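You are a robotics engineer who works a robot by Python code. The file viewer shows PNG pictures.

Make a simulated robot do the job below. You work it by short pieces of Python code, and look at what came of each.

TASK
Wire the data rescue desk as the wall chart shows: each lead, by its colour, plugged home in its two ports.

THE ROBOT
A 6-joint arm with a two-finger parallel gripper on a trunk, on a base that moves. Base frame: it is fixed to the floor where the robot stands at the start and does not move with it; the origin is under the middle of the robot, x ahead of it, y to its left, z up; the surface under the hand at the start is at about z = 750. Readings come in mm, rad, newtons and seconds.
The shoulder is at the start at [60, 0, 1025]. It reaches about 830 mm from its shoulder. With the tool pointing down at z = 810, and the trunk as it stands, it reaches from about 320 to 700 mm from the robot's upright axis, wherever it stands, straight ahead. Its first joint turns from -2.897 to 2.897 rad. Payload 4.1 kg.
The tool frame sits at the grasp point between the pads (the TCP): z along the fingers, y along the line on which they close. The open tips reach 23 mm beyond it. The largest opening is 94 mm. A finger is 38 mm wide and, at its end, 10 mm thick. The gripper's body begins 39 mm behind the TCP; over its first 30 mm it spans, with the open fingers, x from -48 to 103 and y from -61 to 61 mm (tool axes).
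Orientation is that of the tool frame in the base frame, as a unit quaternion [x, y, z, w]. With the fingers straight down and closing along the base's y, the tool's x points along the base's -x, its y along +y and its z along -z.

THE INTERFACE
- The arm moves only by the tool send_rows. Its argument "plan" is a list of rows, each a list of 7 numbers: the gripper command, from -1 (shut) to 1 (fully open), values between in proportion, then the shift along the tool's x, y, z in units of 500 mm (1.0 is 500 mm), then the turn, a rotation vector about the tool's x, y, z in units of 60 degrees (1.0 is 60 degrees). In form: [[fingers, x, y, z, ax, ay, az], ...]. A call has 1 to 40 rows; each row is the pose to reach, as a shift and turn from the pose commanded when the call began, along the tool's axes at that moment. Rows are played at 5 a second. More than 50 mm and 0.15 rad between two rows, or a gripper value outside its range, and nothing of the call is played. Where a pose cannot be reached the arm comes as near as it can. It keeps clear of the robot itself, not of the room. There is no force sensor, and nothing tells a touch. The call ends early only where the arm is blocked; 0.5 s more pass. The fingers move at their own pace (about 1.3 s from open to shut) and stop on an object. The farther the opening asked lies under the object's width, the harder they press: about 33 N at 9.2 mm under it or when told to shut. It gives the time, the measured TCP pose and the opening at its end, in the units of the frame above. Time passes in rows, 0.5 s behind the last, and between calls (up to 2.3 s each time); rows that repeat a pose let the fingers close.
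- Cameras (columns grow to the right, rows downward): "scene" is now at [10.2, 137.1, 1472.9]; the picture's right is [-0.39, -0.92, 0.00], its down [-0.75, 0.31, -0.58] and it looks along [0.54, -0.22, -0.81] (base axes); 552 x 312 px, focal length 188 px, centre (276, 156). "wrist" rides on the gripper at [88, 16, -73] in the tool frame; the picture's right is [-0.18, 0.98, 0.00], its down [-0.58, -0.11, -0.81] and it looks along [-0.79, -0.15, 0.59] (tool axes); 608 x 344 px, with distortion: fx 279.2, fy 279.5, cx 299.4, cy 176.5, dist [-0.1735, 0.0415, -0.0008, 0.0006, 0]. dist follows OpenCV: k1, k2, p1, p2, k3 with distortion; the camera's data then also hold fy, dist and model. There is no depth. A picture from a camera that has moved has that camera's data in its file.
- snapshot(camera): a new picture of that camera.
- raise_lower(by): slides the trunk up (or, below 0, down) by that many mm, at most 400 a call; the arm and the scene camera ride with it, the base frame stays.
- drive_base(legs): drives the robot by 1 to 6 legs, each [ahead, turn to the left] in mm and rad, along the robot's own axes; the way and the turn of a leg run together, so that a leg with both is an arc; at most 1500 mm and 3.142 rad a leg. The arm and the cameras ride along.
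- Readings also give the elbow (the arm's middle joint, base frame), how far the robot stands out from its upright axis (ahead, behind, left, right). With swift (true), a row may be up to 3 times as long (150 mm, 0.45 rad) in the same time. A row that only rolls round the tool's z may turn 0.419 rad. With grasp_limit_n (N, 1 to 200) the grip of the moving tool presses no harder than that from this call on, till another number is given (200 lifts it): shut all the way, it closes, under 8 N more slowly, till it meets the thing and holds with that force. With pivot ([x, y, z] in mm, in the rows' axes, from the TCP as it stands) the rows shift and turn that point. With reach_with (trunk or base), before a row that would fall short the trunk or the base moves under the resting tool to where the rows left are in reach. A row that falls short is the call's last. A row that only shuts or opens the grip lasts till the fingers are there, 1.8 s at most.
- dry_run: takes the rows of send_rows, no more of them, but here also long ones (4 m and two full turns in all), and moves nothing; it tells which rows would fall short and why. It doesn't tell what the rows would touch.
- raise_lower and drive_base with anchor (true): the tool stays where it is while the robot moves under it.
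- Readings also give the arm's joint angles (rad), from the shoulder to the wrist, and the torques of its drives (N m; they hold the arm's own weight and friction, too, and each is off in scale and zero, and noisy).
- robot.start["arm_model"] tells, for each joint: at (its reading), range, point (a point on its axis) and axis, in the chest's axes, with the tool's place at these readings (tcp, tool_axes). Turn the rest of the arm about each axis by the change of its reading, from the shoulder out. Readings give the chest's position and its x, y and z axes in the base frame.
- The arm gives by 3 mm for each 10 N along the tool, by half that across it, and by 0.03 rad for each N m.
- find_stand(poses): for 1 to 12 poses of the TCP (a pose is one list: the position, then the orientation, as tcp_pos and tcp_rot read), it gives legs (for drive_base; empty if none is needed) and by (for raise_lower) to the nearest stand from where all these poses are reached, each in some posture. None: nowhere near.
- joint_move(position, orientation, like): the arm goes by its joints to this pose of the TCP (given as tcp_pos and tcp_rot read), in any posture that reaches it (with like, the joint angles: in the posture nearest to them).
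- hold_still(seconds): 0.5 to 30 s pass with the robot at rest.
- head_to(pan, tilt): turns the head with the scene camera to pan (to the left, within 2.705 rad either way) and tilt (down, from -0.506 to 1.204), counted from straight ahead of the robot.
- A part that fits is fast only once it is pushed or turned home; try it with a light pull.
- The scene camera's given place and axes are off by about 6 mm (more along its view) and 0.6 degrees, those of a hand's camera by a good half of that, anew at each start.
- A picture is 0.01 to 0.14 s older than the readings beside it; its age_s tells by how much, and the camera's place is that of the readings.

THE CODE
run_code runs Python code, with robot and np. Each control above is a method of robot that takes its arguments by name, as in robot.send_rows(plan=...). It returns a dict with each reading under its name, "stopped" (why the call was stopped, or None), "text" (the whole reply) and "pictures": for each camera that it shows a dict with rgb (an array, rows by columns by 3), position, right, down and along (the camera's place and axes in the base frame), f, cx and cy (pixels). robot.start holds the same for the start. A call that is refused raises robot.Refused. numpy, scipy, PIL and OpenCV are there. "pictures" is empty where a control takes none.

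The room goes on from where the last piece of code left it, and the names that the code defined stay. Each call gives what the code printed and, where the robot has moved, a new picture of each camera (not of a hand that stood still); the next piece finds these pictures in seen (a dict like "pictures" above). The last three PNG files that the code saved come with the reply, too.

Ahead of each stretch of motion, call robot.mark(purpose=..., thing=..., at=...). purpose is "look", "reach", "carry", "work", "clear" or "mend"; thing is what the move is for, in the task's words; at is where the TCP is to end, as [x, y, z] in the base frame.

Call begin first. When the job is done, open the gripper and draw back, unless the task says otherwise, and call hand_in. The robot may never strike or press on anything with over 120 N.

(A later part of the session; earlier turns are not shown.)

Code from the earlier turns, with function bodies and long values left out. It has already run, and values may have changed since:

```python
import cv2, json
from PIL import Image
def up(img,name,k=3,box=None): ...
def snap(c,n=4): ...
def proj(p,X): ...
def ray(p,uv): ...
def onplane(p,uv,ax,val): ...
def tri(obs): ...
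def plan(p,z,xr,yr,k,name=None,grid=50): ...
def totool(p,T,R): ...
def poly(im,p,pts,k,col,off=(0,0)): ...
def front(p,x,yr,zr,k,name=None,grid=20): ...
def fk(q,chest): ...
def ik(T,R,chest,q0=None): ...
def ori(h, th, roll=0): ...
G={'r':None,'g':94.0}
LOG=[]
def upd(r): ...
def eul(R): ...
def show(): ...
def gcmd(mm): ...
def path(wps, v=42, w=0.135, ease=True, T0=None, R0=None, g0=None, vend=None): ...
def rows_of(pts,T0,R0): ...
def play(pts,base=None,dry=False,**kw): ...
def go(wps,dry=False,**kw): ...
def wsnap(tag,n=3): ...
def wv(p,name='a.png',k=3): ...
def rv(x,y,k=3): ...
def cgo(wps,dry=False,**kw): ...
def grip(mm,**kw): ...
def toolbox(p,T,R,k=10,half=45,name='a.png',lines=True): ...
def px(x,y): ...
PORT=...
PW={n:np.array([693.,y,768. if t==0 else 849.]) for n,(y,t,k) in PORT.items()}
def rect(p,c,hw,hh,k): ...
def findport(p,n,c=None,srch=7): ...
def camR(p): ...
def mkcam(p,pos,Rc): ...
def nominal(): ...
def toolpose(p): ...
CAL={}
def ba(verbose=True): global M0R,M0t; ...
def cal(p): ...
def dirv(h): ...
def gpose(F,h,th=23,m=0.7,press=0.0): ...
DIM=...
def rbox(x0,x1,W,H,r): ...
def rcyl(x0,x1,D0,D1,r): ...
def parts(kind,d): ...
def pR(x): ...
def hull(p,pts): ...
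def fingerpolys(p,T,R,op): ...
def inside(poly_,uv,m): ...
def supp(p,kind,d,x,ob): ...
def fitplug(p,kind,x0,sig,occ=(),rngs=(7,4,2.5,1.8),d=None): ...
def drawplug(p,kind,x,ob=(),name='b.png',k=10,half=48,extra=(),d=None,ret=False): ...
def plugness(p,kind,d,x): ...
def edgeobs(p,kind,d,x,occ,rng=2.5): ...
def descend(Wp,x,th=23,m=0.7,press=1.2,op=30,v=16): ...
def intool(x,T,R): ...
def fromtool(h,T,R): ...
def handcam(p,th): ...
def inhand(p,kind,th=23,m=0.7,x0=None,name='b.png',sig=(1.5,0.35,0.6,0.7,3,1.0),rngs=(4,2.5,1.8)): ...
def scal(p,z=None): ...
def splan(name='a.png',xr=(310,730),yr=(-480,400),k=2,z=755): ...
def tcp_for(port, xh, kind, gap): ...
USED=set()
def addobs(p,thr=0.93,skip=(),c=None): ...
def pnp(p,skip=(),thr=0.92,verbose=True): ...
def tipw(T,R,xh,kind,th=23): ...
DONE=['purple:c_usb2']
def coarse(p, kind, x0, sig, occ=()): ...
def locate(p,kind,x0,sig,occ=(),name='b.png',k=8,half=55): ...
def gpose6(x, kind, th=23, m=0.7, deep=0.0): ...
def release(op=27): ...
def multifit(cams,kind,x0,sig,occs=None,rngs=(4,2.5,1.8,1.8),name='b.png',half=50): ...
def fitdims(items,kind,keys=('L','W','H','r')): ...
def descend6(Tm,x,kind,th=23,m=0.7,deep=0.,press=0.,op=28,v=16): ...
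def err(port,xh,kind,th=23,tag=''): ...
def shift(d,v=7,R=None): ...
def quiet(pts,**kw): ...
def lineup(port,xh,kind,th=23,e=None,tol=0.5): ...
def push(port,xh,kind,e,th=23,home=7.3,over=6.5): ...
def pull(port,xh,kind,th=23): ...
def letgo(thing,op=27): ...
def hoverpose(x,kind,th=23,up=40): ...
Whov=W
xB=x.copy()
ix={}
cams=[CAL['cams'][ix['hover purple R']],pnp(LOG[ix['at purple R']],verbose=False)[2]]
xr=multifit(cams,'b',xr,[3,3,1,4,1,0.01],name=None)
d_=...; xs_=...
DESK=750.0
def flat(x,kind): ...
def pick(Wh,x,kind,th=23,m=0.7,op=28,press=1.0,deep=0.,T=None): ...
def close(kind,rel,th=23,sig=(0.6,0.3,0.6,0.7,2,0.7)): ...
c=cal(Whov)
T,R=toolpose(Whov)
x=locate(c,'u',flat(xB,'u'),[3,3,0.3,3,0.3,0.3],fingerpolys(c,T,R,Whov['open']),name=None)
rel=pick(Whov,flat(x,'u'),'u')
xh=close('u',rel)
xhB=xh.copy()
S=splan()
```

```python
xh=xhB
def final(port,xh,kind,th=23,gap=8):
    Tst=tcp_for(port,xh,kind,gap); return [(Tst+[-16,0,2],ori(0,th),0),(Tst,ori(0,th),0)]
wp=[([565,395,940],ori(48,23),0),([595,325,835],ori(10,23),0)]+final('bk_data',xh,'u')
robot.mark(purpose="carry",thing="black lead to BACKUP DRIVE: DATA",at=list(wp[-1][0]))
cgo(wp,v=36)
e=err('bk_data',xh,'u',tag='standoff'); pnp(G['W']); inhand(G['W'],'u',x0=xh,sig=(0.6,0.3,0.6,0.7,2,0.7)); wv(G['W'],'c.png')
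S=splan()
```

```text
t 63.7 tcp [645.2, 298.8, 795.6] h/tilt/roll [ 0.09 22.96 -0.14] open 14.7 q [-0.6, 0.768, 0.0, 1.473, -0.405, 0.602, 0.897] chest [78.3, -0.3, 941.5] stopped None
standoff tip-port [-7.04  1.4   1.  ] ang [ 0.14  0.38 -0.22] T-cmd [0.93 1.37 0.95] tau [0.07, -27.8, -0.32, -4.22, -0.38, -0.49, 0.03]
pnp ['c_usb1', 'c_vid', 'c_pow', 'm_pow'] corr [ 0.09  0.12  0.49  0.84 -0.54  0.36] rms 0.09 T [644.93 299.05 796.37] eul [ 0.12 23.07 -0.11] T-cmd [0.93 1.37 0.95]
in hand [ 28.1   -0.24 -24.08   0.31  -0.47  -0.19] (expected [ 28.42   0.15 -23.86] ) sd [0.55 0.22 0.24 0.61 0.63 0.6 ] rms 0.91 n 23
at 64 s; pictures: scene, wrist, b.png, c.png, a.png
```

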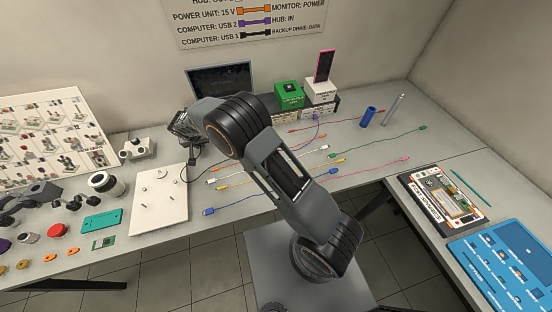

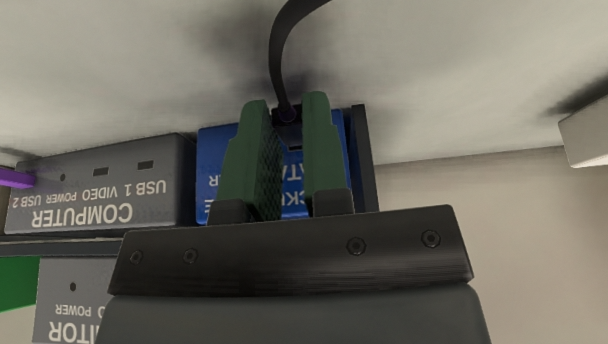

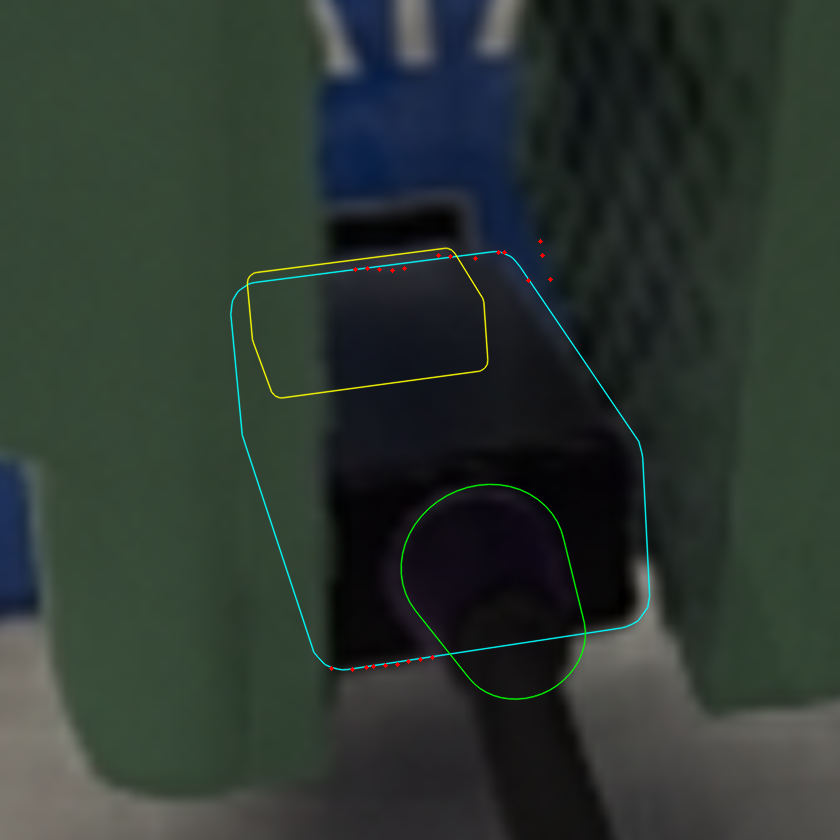

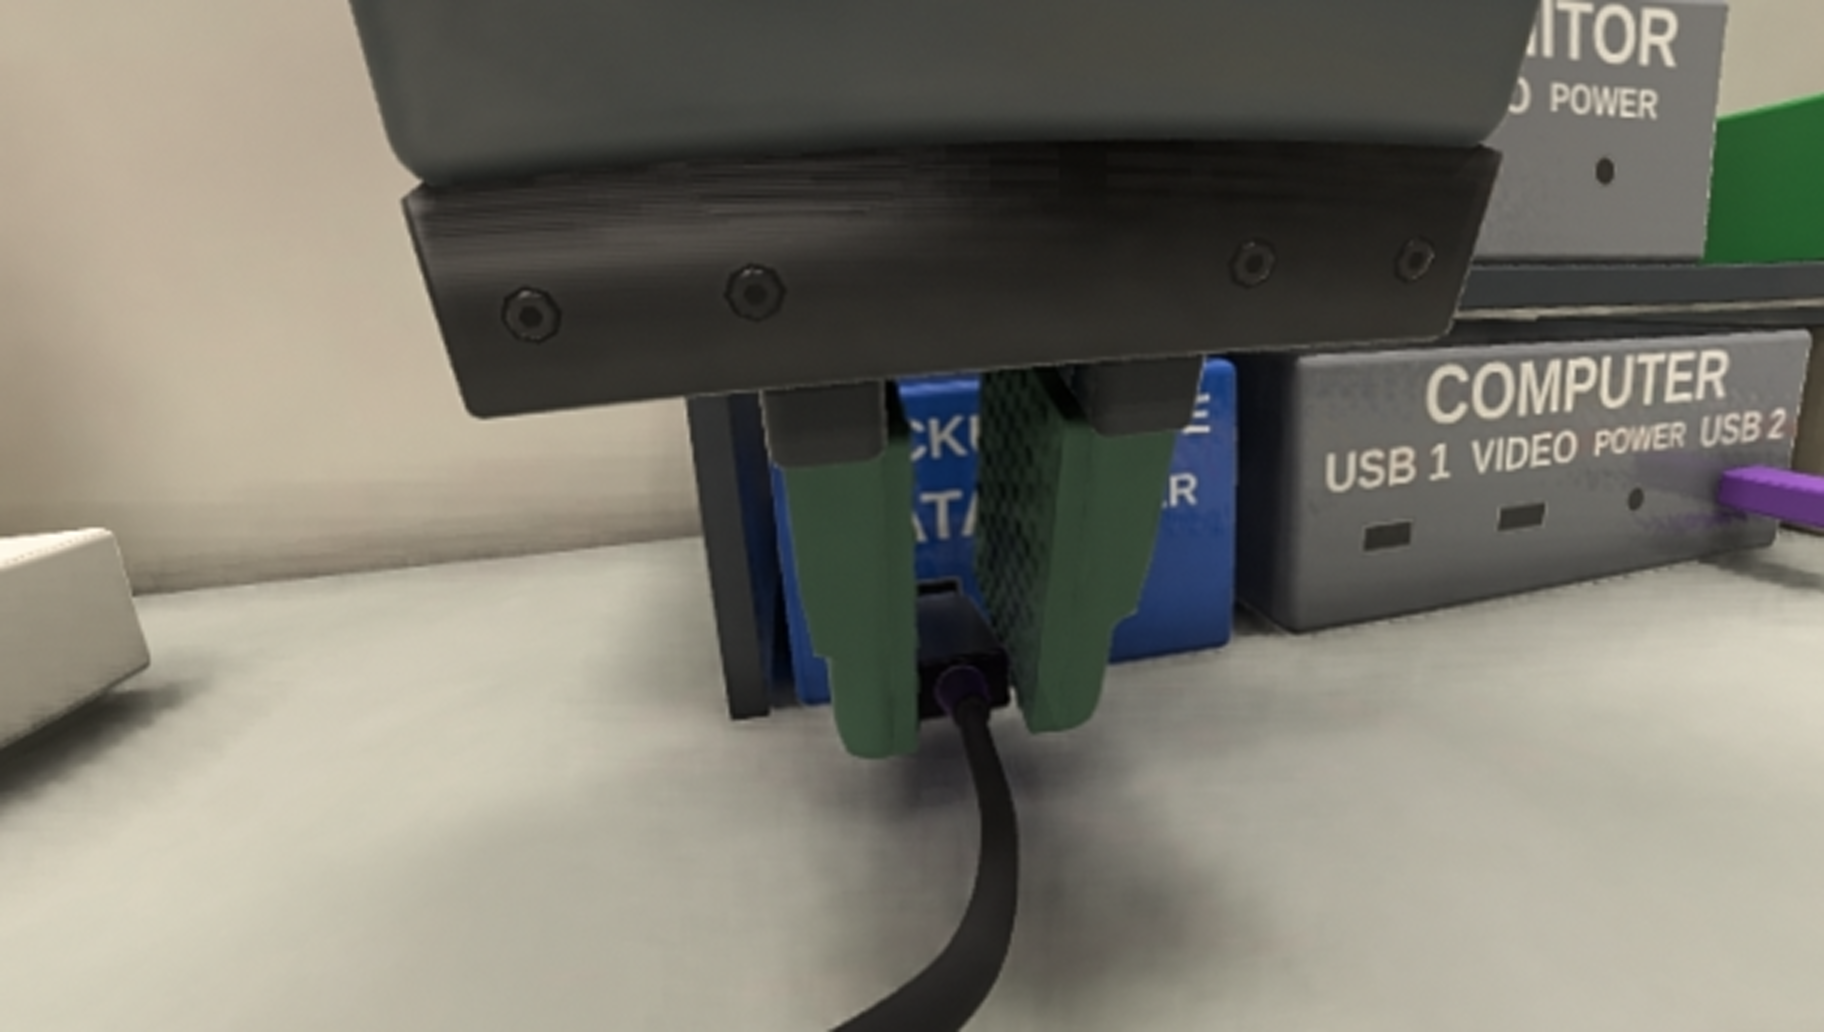

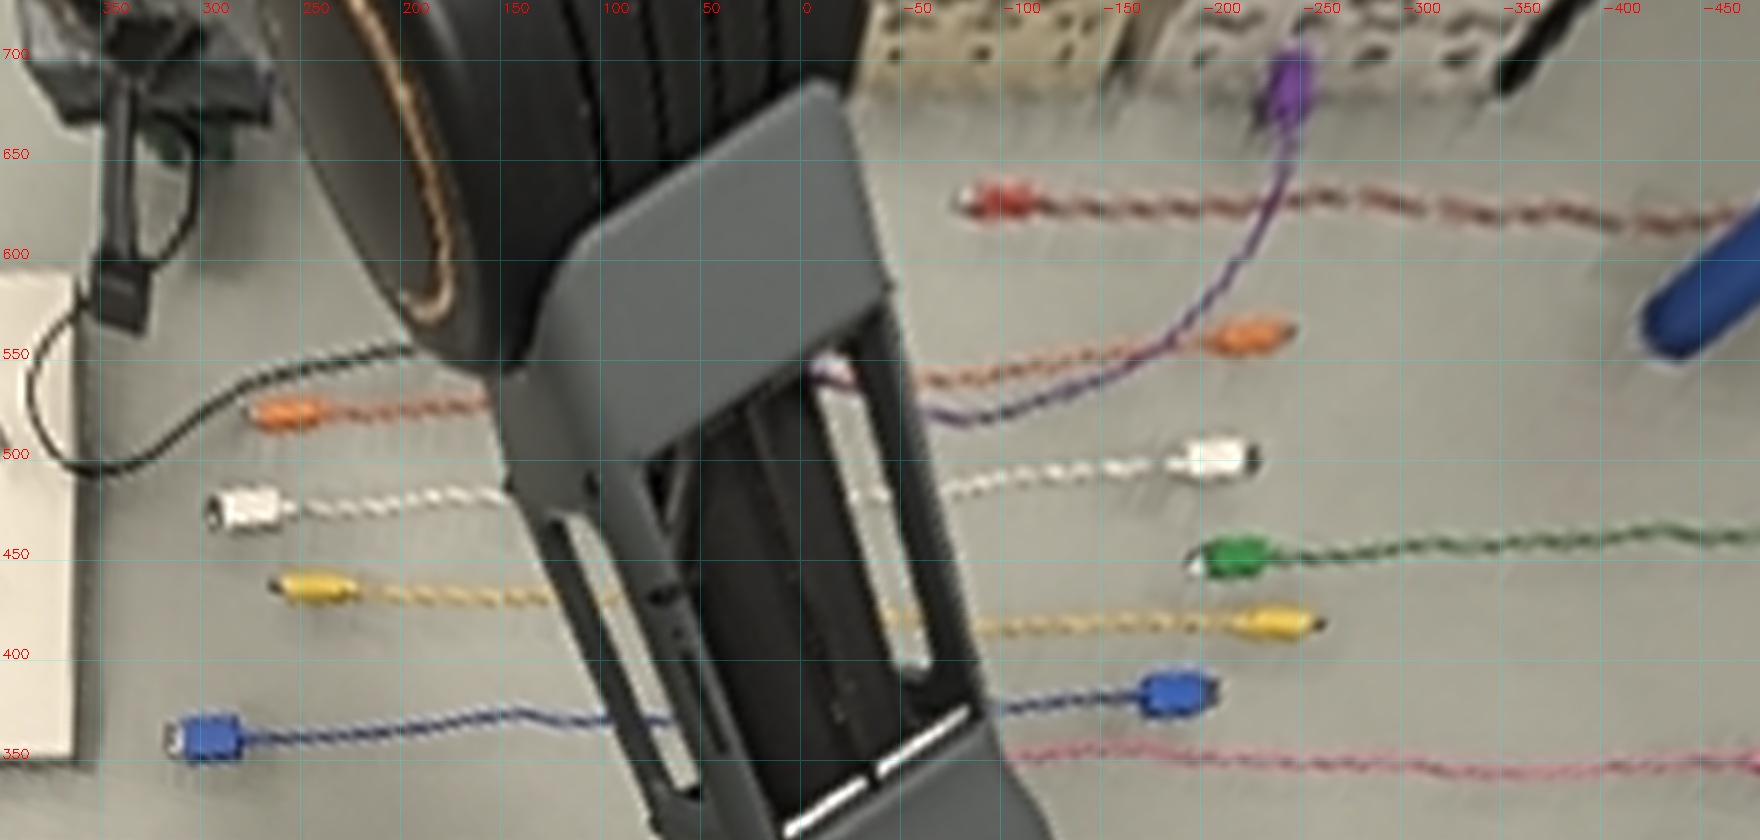

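```python
def portview(c,port,name='b.png',k=30,hw=12,hh=9):
    im,Y,Z,ok=rect(c,PW[port],hw,hh,k); im=(np.clip(im/ max(np.percentile(im,97),60),0,1)**0.7*255).astype(np.uint8).copy()
    a,b={'u':(6.6,2.85),'v':(7.5,2.85),'b':(3.3,3.3)}[PORT[port][2]]
    if PORT[port][2]=='b': cv2.circle(im,(hw*k,hh*k),int(a*k),(255,0,0),1)
    else: cv2.rectangle(im,(int((hw-a)*k),int((hh-b)*k)),(int((hw+a)*k),int((hh+b)*k)),(255,0,0),1)
    if name: Image.fromarray(im).save(name)
    return im
ch=pnp(Whov,thr=0.85)[2]
for n in('bk_data','bk_pow','c_usb1','c_vid','m_vid'):
    d=findport(ch,n); print(n,d and (d['X']-PW[n],d['sc'],d['size']))
Image.fromarray(np.vstack([np.hstack([portview(G['c'],'bk_data',None),portview(G['c'],'c_usb1',None)]),np.hstack([portview(ch,'bk_data',None),portview(ch,'bk_pow',None)])])).save('b.png')
```

```text
pnp ['bk_data', 'bk_pow', 'c_usb1', 'm_vid'] corr [-0.35 -0.16 -0.26  1.52 -0.16  1.06] rms 0.13 T [577.9  185.97 819.25] eul [92.13 23.06 -0.05] T-cmd [ -66.1  -111.71   23.83]
bk_data (array([ 0.  , -0.04, -0.1 ]), np.float32(0.88012177), (np.float64(12.482791036165835), np.float64(5.626803412335728)))
bk_pow (array([ 0.  , -0.3 ,  0.03]), np.float32(0.9051856), (np.float64(5.543704927874838), np.float64(5.471661371505312)))
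c_usb1 (array([ 0.  ,  0.18, -0.03]), np.float32(0.95795953), (np.float64(12.793969046341424), np.float64(5.284108747237429)))
c_vid None
m_vid None
at 64 s; pictures: b.png
```

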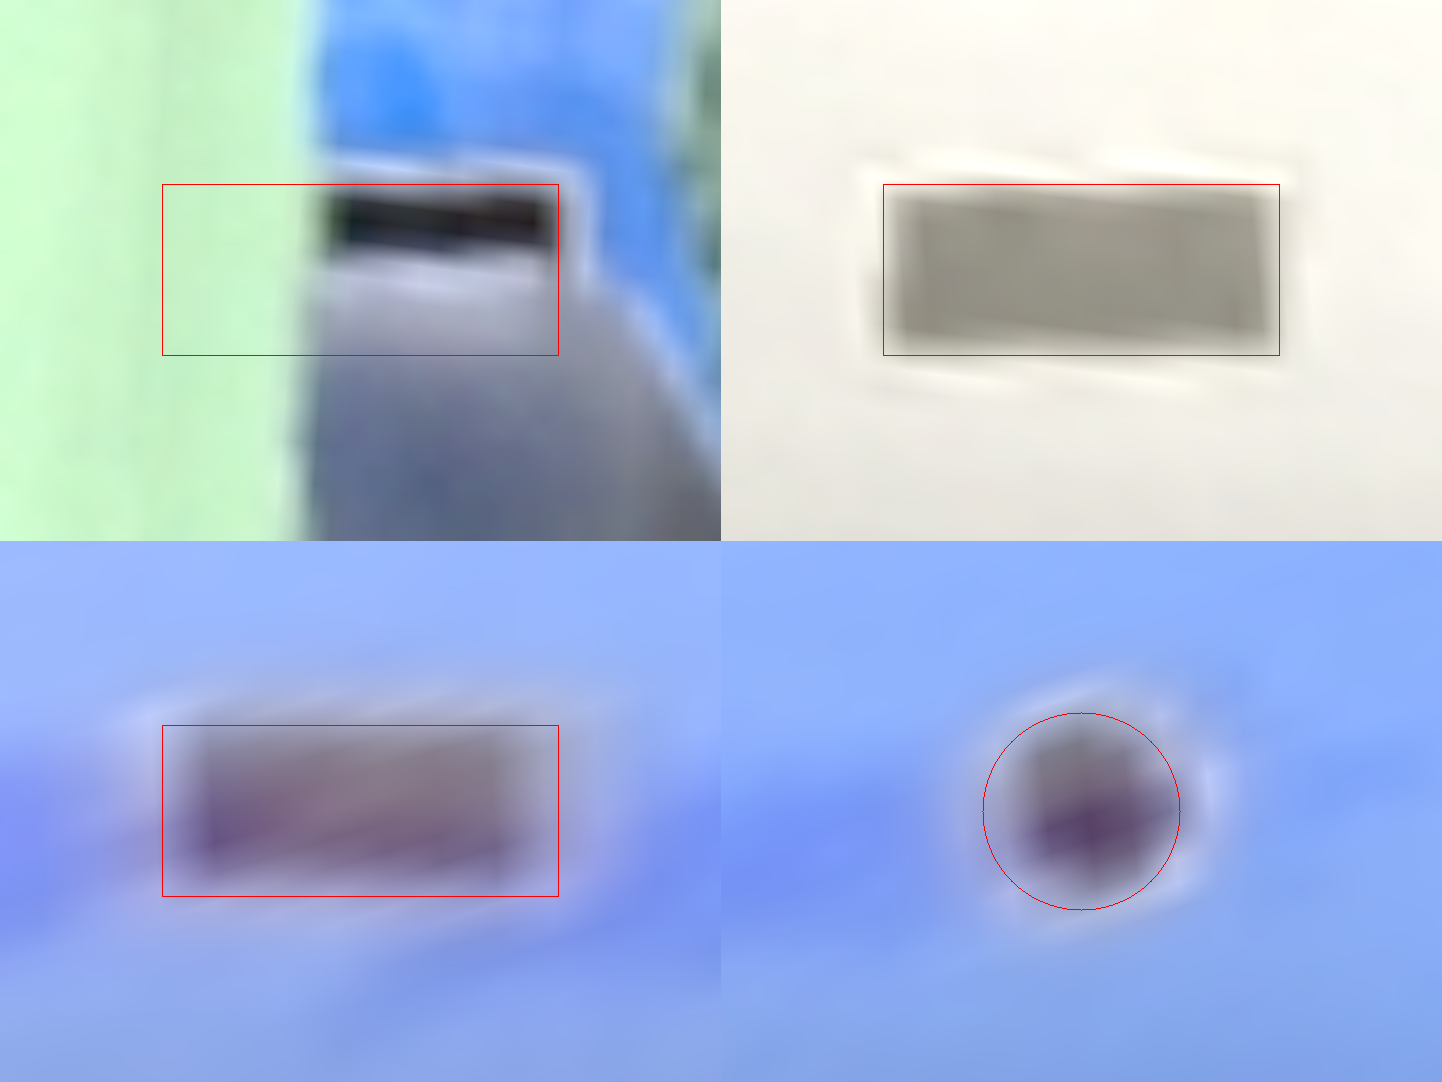

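```python
PW['bk_data'][1]-=0.2; PW['bk_pow'][1]=PW['bk_data'][1]-41.05
ZB=0.15
def seat(port,xh,kind,thing,th=23,e=None,over=8.0):
    robot.mark(purpose="work",thing=thing,at=list(tcp_for(port,xh,kind,-8.3)))
    e=lineup(port,xh,kind,th,e,tol=0.55)
    if abs(e[1])>0.65 or abs(e[2]-ZB)>0.65: print('NOT LINED UP'); return False
    e=push(port,xh,kind,e,th,home=DIM[kind]['tl'],over=over); G['e']=e
    if e[0]<DIM[kind]['tl']-1.2: print('NOT HOME'); return False
    e2=pull(port,xh,kind,th)
    ok=e2[0]>e[0]-0.7
    if ok: USED.add(port); DONE.append(thing)
    print('HOLDS' if ok else 'SLIPPED'); return ok
seat('bk_data',xh,'u',"black plug into BACKUP DRIVE: DATA",e=e+[0,0.2,0])
```

```text
lined tip-port [-3.43  0.43 -0.15] ang [ 0.19  0.37 -0.17] T-cmd [0.01 1.75 0.66] tau [0.56, -27.46, -0.31, -4.61, -0.29, -0.41, -0.07]
pushed tip-port [8.87 0.28 0.12] ang [ 0.1  -0.5  -0.34] T-cmd [-7.06  2.07  1.44] tau [6.13, -29.75, -0.35, -7.79, -1.74, -3.2, -0.1]
pulled tip-port [9.01 0.12 0.06] ang [0.14 0.58 0.08] T-cmd [3.64 1.71 0.5 ] tau [-1.15, -27.77, -0.34, -3.11, 0.16, 1.16, 0.08]
HOLDS
at 67 s; pictures: scene, wrist
```

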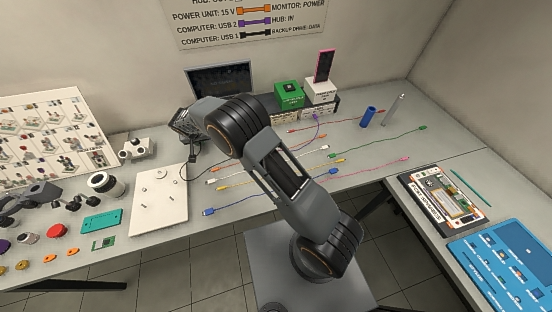

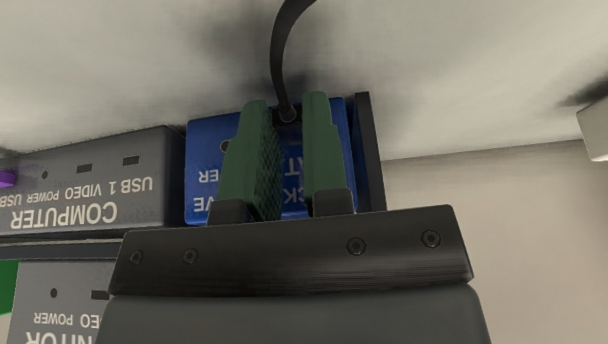

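```python
def pull(port,xh,kind,th=23):
    shift([-(G['over']+1.5),0,0.2],v=5); return err(port,xh,kind,th,'pulled')
w0=letgo("black plug in BACKUP DRIVE: DATA")
robot.mark(purpose="reach",thing="black lead, second plug",at=[560,155,779])
cgo([w0,([605,265,865],ori(-20,23),28),([562,170,845],ori(-82,23),32)],v=44)
W=wsnap('hover black R'); wv(W,'c.png'); c=cal(W); T,R=toolpose(W)
plan(c,755,(480,690),(20,230),5,'a.png',10)
```

```text
t 70.6 tcp [563.1, 170.6, 846.1] h/tilt/roll [-81.95  22.82   0.11] open 31.1 q [-0.524, 0.539, 0.0, 1.702, -0.417, 1.093, 2.183] chest [78.7, 0.6, 939.8] stopped None
at 71 s; pictures: scene, wrist, c.png, a.png
```

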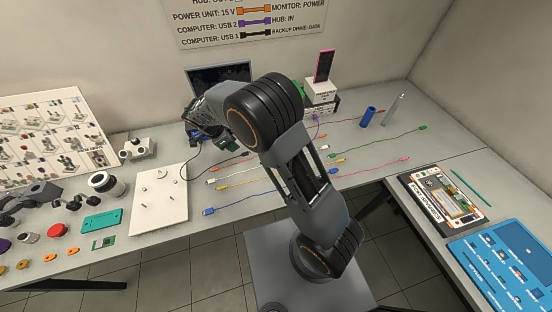

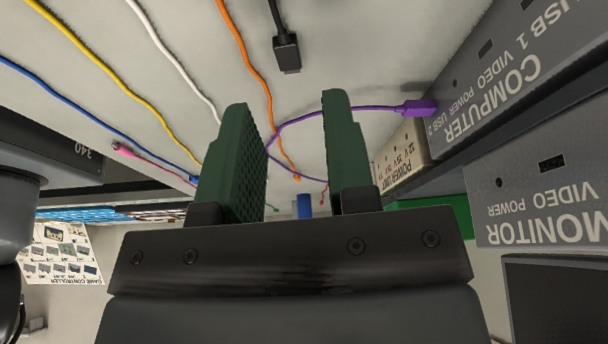

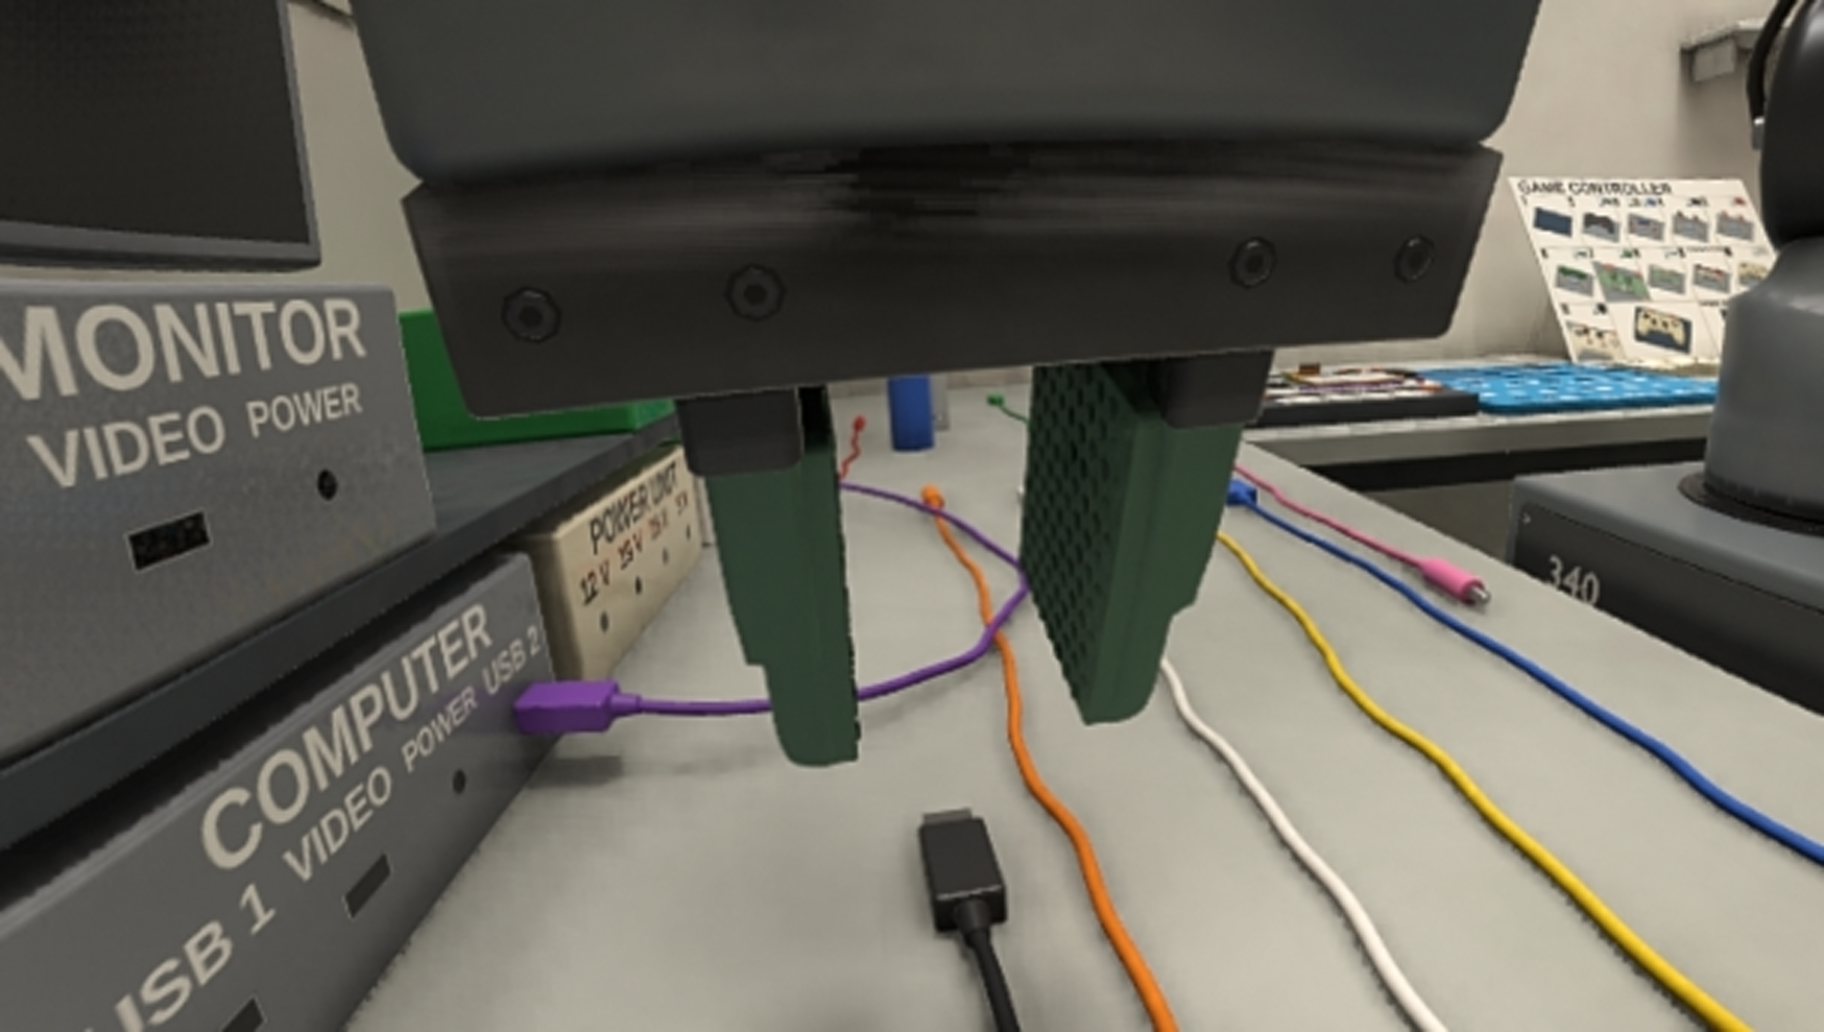

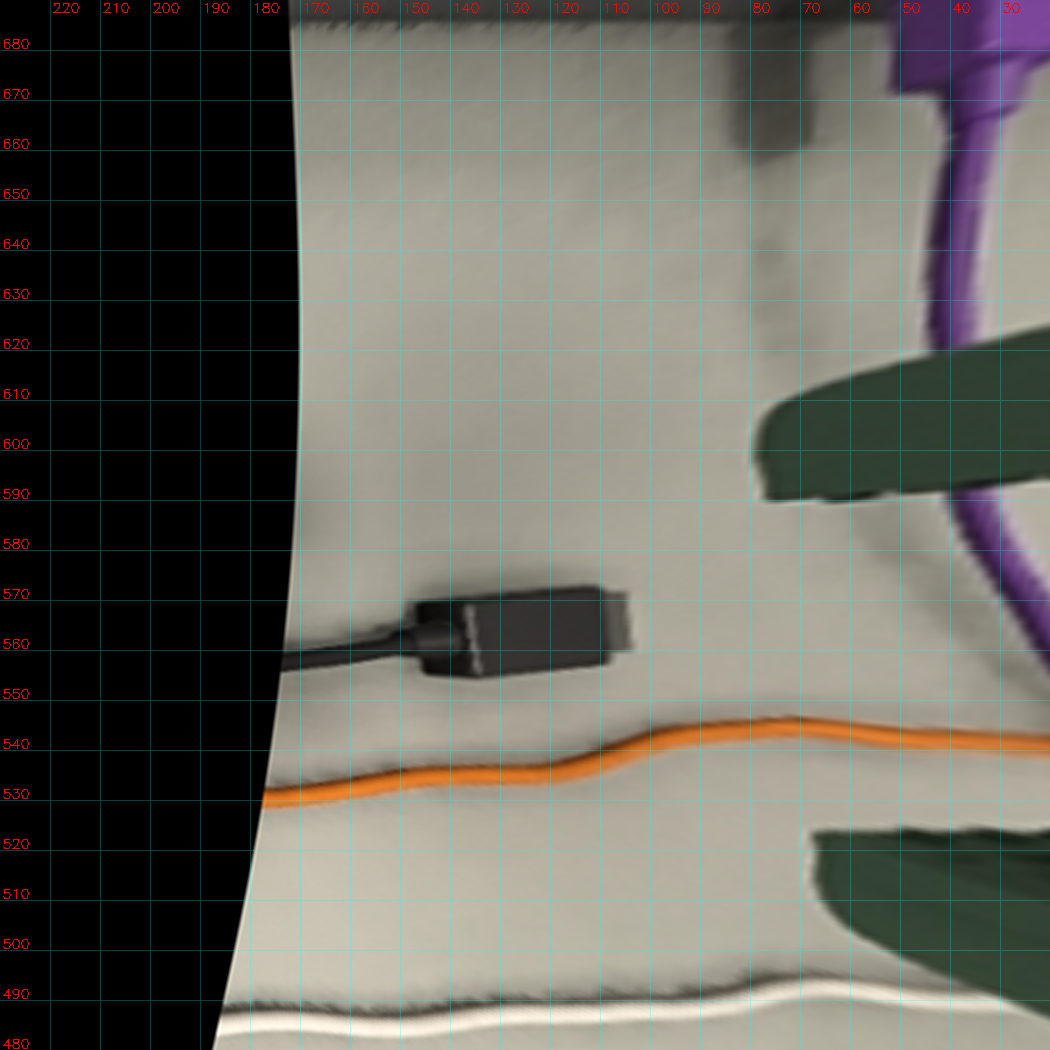

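```python
Whov=W
x=locate(c,'u',flat(np.array([565,115,0,-84.]),'u'),[3,3,0.3,4,0.3,0.3],fingerpolys(c,T,R,W['open']),name='a.png')
rel=pick(Whov,flat(x,'u'),'u',op=25,m=0.3); xh=close('u',rel)
```

```text
plug [564.74 114.29 754.9  -85.27  -0.02  -0.02] sd [0.12 0.42 0.28 0.36 0.29 0.29] rms 0.27 n 83
down: T [561.84 141.23 779.19] target [562.53 140.97 778.6 ] plug [563.88 112.92 754.99 -85.5    0.51  -0.09] rel [ 28.42  -0.36 -24.15] rms 0.73 [-1.21, -22.47, -0.19, -3.78, -0.12, -0.17, 0.0]
opening 15.0
in hand [ 28.69   0.38 -24.     0.08   0.63  -0.05] (expected [ 28.42   0.1  -24.15] ) sd [0.53 0.15 0.23 0.38 0.62 0.65] rms 0.23 n 44
at 73 s; pictures: scene, wrist, a.png, b.png
```

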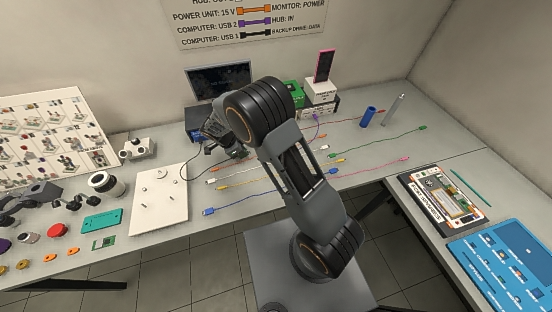

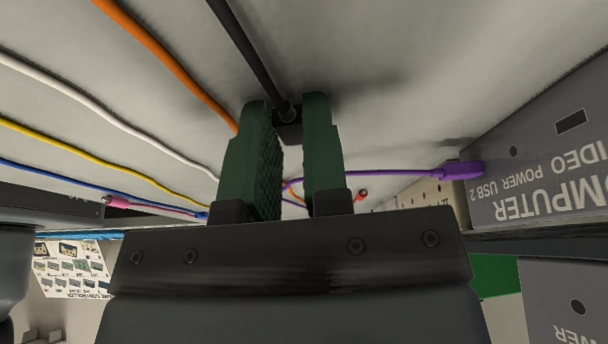

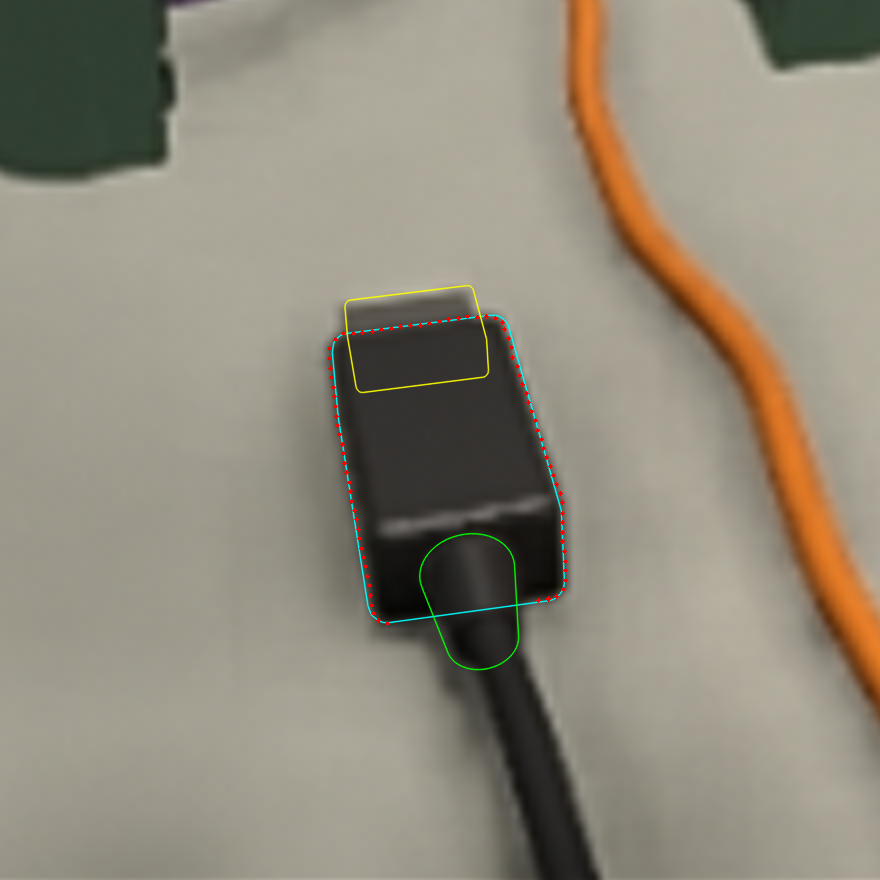

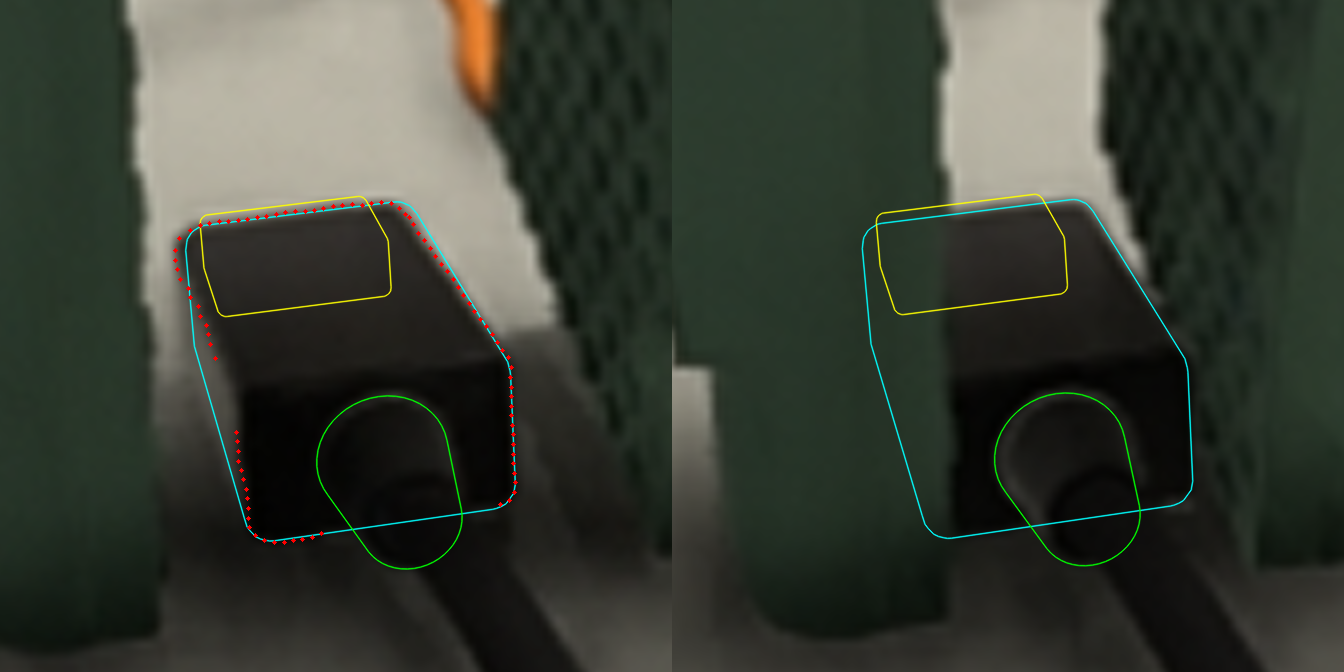

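```python
xh=inhand(G['Wg'],'u',x0=np.array([27.6,0.1,-23.9,0,0,0]),name=None,sig=(0.4,0.2,0.6,0.5,1,0.5))
wp=[(G['cT']+[0,0,26],ori(-80,23),0),([590,165,822],ori(-30,23),0)]+final('c_usb1',xh,'u')
robot.mark(purpose="carry",thing="black lead to COMPUTER: USB 1",at=list(wp[-1][0]))
cgo(wp,v=32)
def look(port,xh,kind,th=23):
    e=err(port,xh,kind,th,tag='standoff'); pnp(G['W'],skip=(port,)); x2=inhand(G['W'],kind,th,x0=xh,sig=(0.4,0.2,0.6,0.5,2,0.5),name=None)
    c,_=handcam(G['W'],th); a=drawplug(c,kind,xh,half=34,k=8,ret=True); b=portview(G['c'],port,None)
    Image.fromarray(np.hstack([a[:540],b[:540]])).save('b.png'); return e
e=look('c_usb1',xh,'u')
```

```text
in hand [ 27.88   0.44 -23.75  -0.15   0.2   -0.03] (expected [ 27.6   0.1 -23.9] ) sd [0.36 0.12 0.18 0.32 0.5  0.47] rms 0.25 n 44
t 76.1 tcp [643.9, 192.0, 795.3] h/tilt/roll [ 0.09 23.18 -0.14] open 14.8 q [-0.414, 0.632, 0.0, 1.726, -0.384, 0.44, 0.733] chest [78.8, 0.5, 939.8] stopped None
standoff tip-port [-7.39  1.14 -0.37] ang [-0.12  0.43 -0.09] T-cmd [ 0.52  1.15 -0.51] tau [-0.62, -24.77, -0.34, -4.23, -0.26, -0.53, 0.01]
pnp ['bk_pow', 'c_pow', 'p12', 'p19'] corr [ 0.36 -0.3  -0.8   1.19  0.15 -0.56] rms 0.05 T [645.   191.36 794.81] eul [ 0.03 23.23 -0.06] T-cmd [ 0.52  1.15 -0.51]
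in hand [ 27.86   0.43 -24.13  -0.09  -0.38   0.02] (expected [ 27.88   0.44 -23.75] ) sd [0.37 0.15 0.19 0.36 0.53 0.47] rms 0.35 n 42
at 76 s; pictures: scene, wrist, b.png
```

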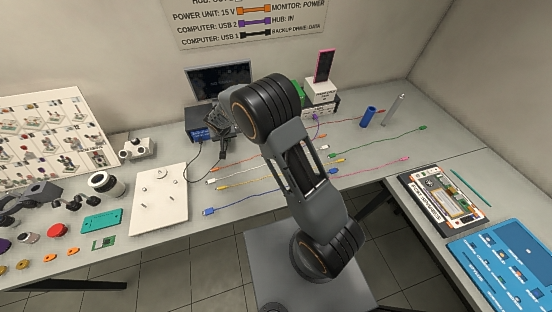

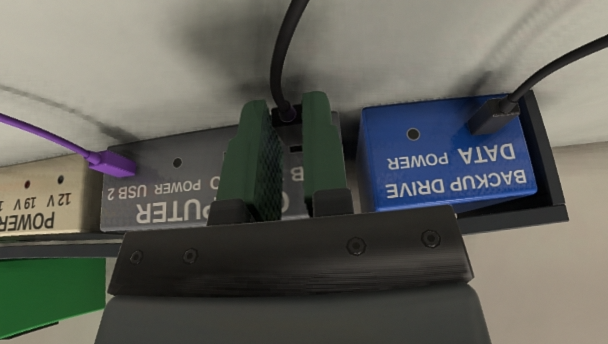

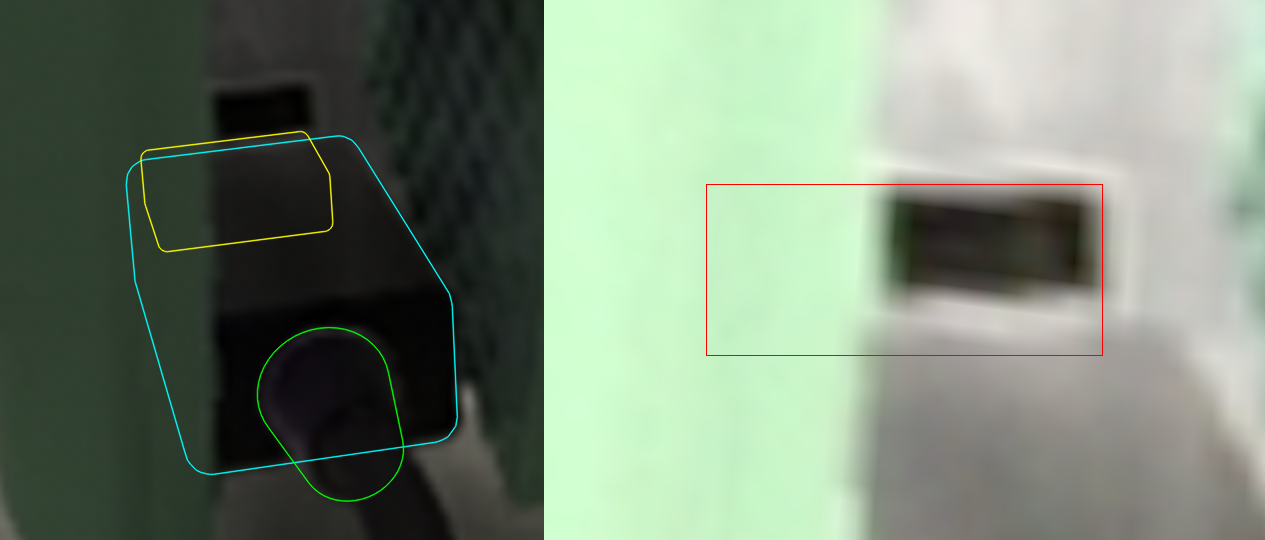

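```python
xh[1]=0.25
ok=seat('c_usb1',xh,'u',"black plug into COMPUTER: USB 1",e=e-[0,0.2,0])
S=splan()
```

```text
lined tip-port [-3.09  0.59  0.39] ang [-0.17  0.41 -0.13] T-cmd [-0.06  1.78 -0.25] tau [0.76, -24.25, -0.32, -4.4, -0.22, -0.6, -0.05]
lined tip-port [-0.8  -0.11  0.13] ang [-0.16  0.4  -0.1 ] T-cmd [ 0.34  1.65 -0.26] tau [0.21, -24.48, -0.28, -4.29, -0.22, -0.52, 0.02]
pushed tip-port [ 8.83 -0.   -0.11] ang [-0.29 -0.52 -0.23] T-cmd [-6.74  1.8   0.25] tau [5.01, -26.89, -0.08, -8.22, -1.24, -3.55, -0.09]
pulled tip-port [ 8.68 -0.    0.02] ang [-0.15  0.43  0.02] T-cmd [ 2.21  1.61 -0.41] tau [0.22, -26.34, -0.38, -3.64, -0.23, 0.22, 0.03]
HOLDS
at 79 s; pictures: scene, wrist, a.png
```

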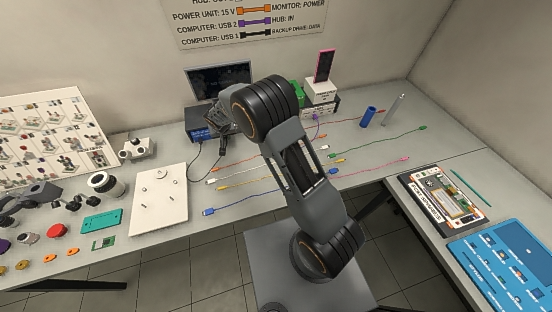

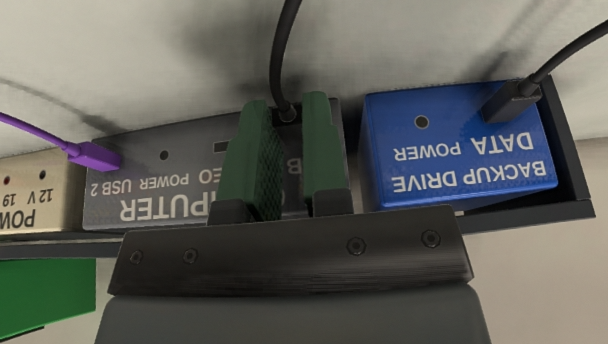

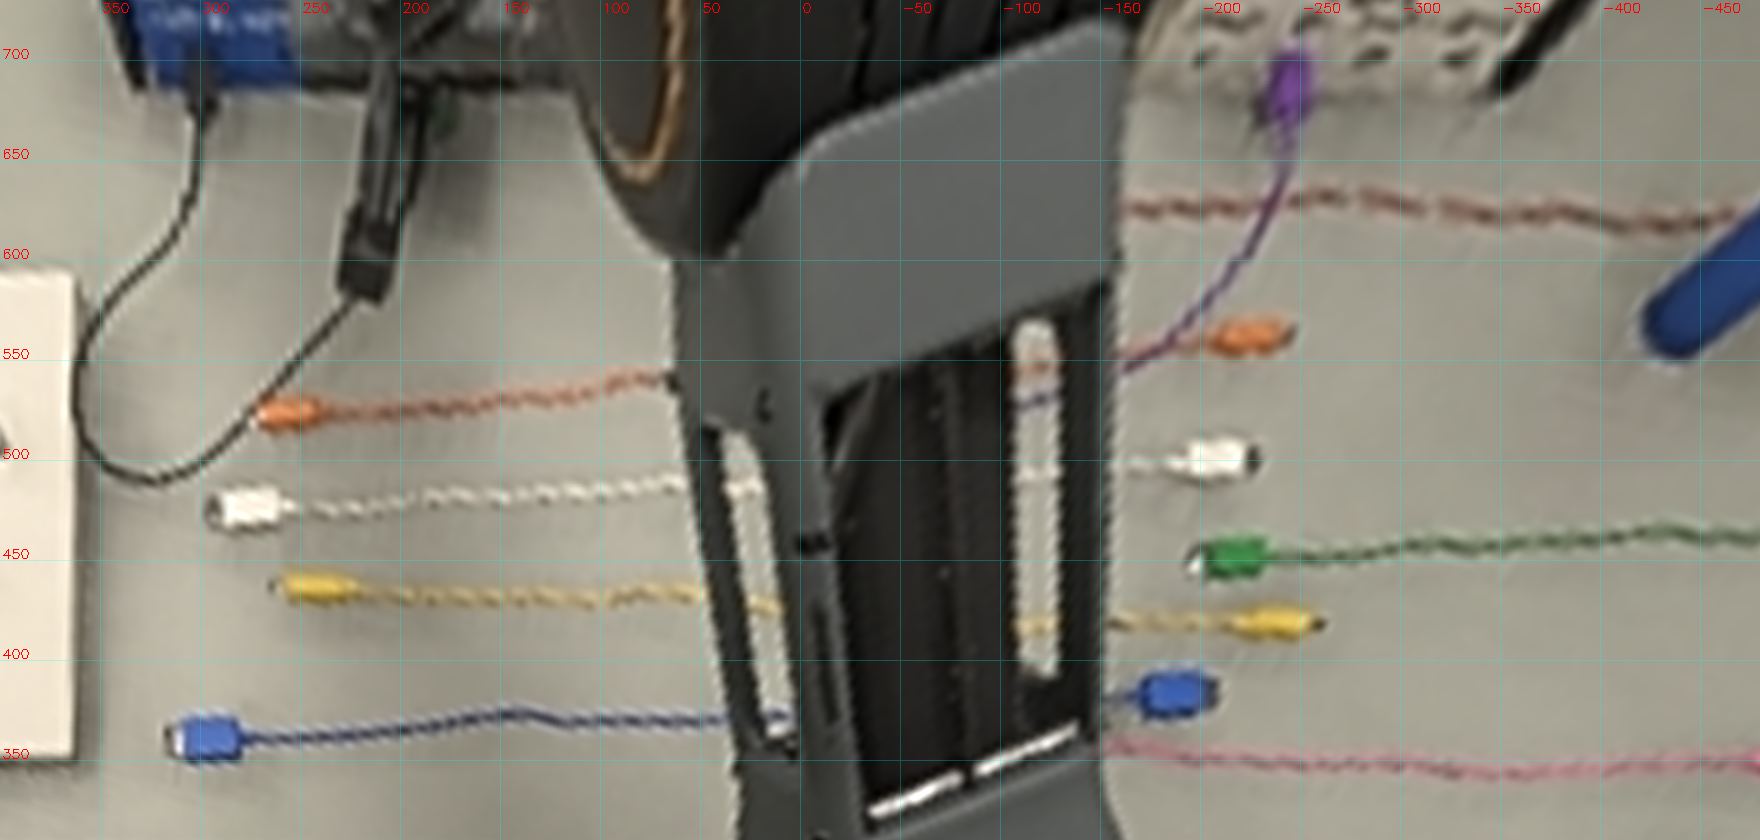

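```python
ixs=[j for j,p in enumerate(LOG) if p['tag']=='standoff c_usb1'][0]
d=findport(pnp(LOG[ixs],skip=('bk_pow',),verbose=False)[2],'bk_pow'); print('bk_pow',d['X']-PW['bk_pow'])
w0=letgo("black plug in COMPUTER: USB 1")
x=flat(np.array([628,-85.5,0,90.]),'b'); Th,Rh=hoverpose(x,'b')
robot.mark(purpose="reach",thing="red lead, left plug",at=list(Th-[0,0,40]))
cgo([w0,([612,120,860],ori(15,23),27),([612,-60,855],ori(75,23),28),(Th,Rh,28)],v=44)
def hov(x,kind,tag,sig=(3,3,0.3,4,0.5,0.3),pl=None):
    W=wsnap('hover '+tag); G['Wh']=W; wv(W,'c.png',2); c=cal(W); T,R=toolpose(W); G['ch']=c
    sig=list(sig)
    if kind=='b': sig[5]=0.01
    return locate(c,kind,x,sig,fingerpolys(c,T,R,W['open']),name='a.png',k=7,half=50)
x=hov(x,'b','red L')
```

```text
bk_pow [0.   0.34 0.03]
t 83.5 tcp [626.8, -114.4, 820.3] h/tilt/roll [90.02 23.08  0.08] open 27.8 q [0.36, 0.71, 0.0, 1.497, 0.419, 1.122, -2.152] chest [78.2, -0.9, 941.2] stopped None
plug [628.91 -85.31 755.8   91.38   0.17  -0.  ] sd [0.1  0.5  0.29 0.31 0.48 0.01] rms 0.46 n 82
at 84 s; pictures: scene, wrist, c.png, a.png
```

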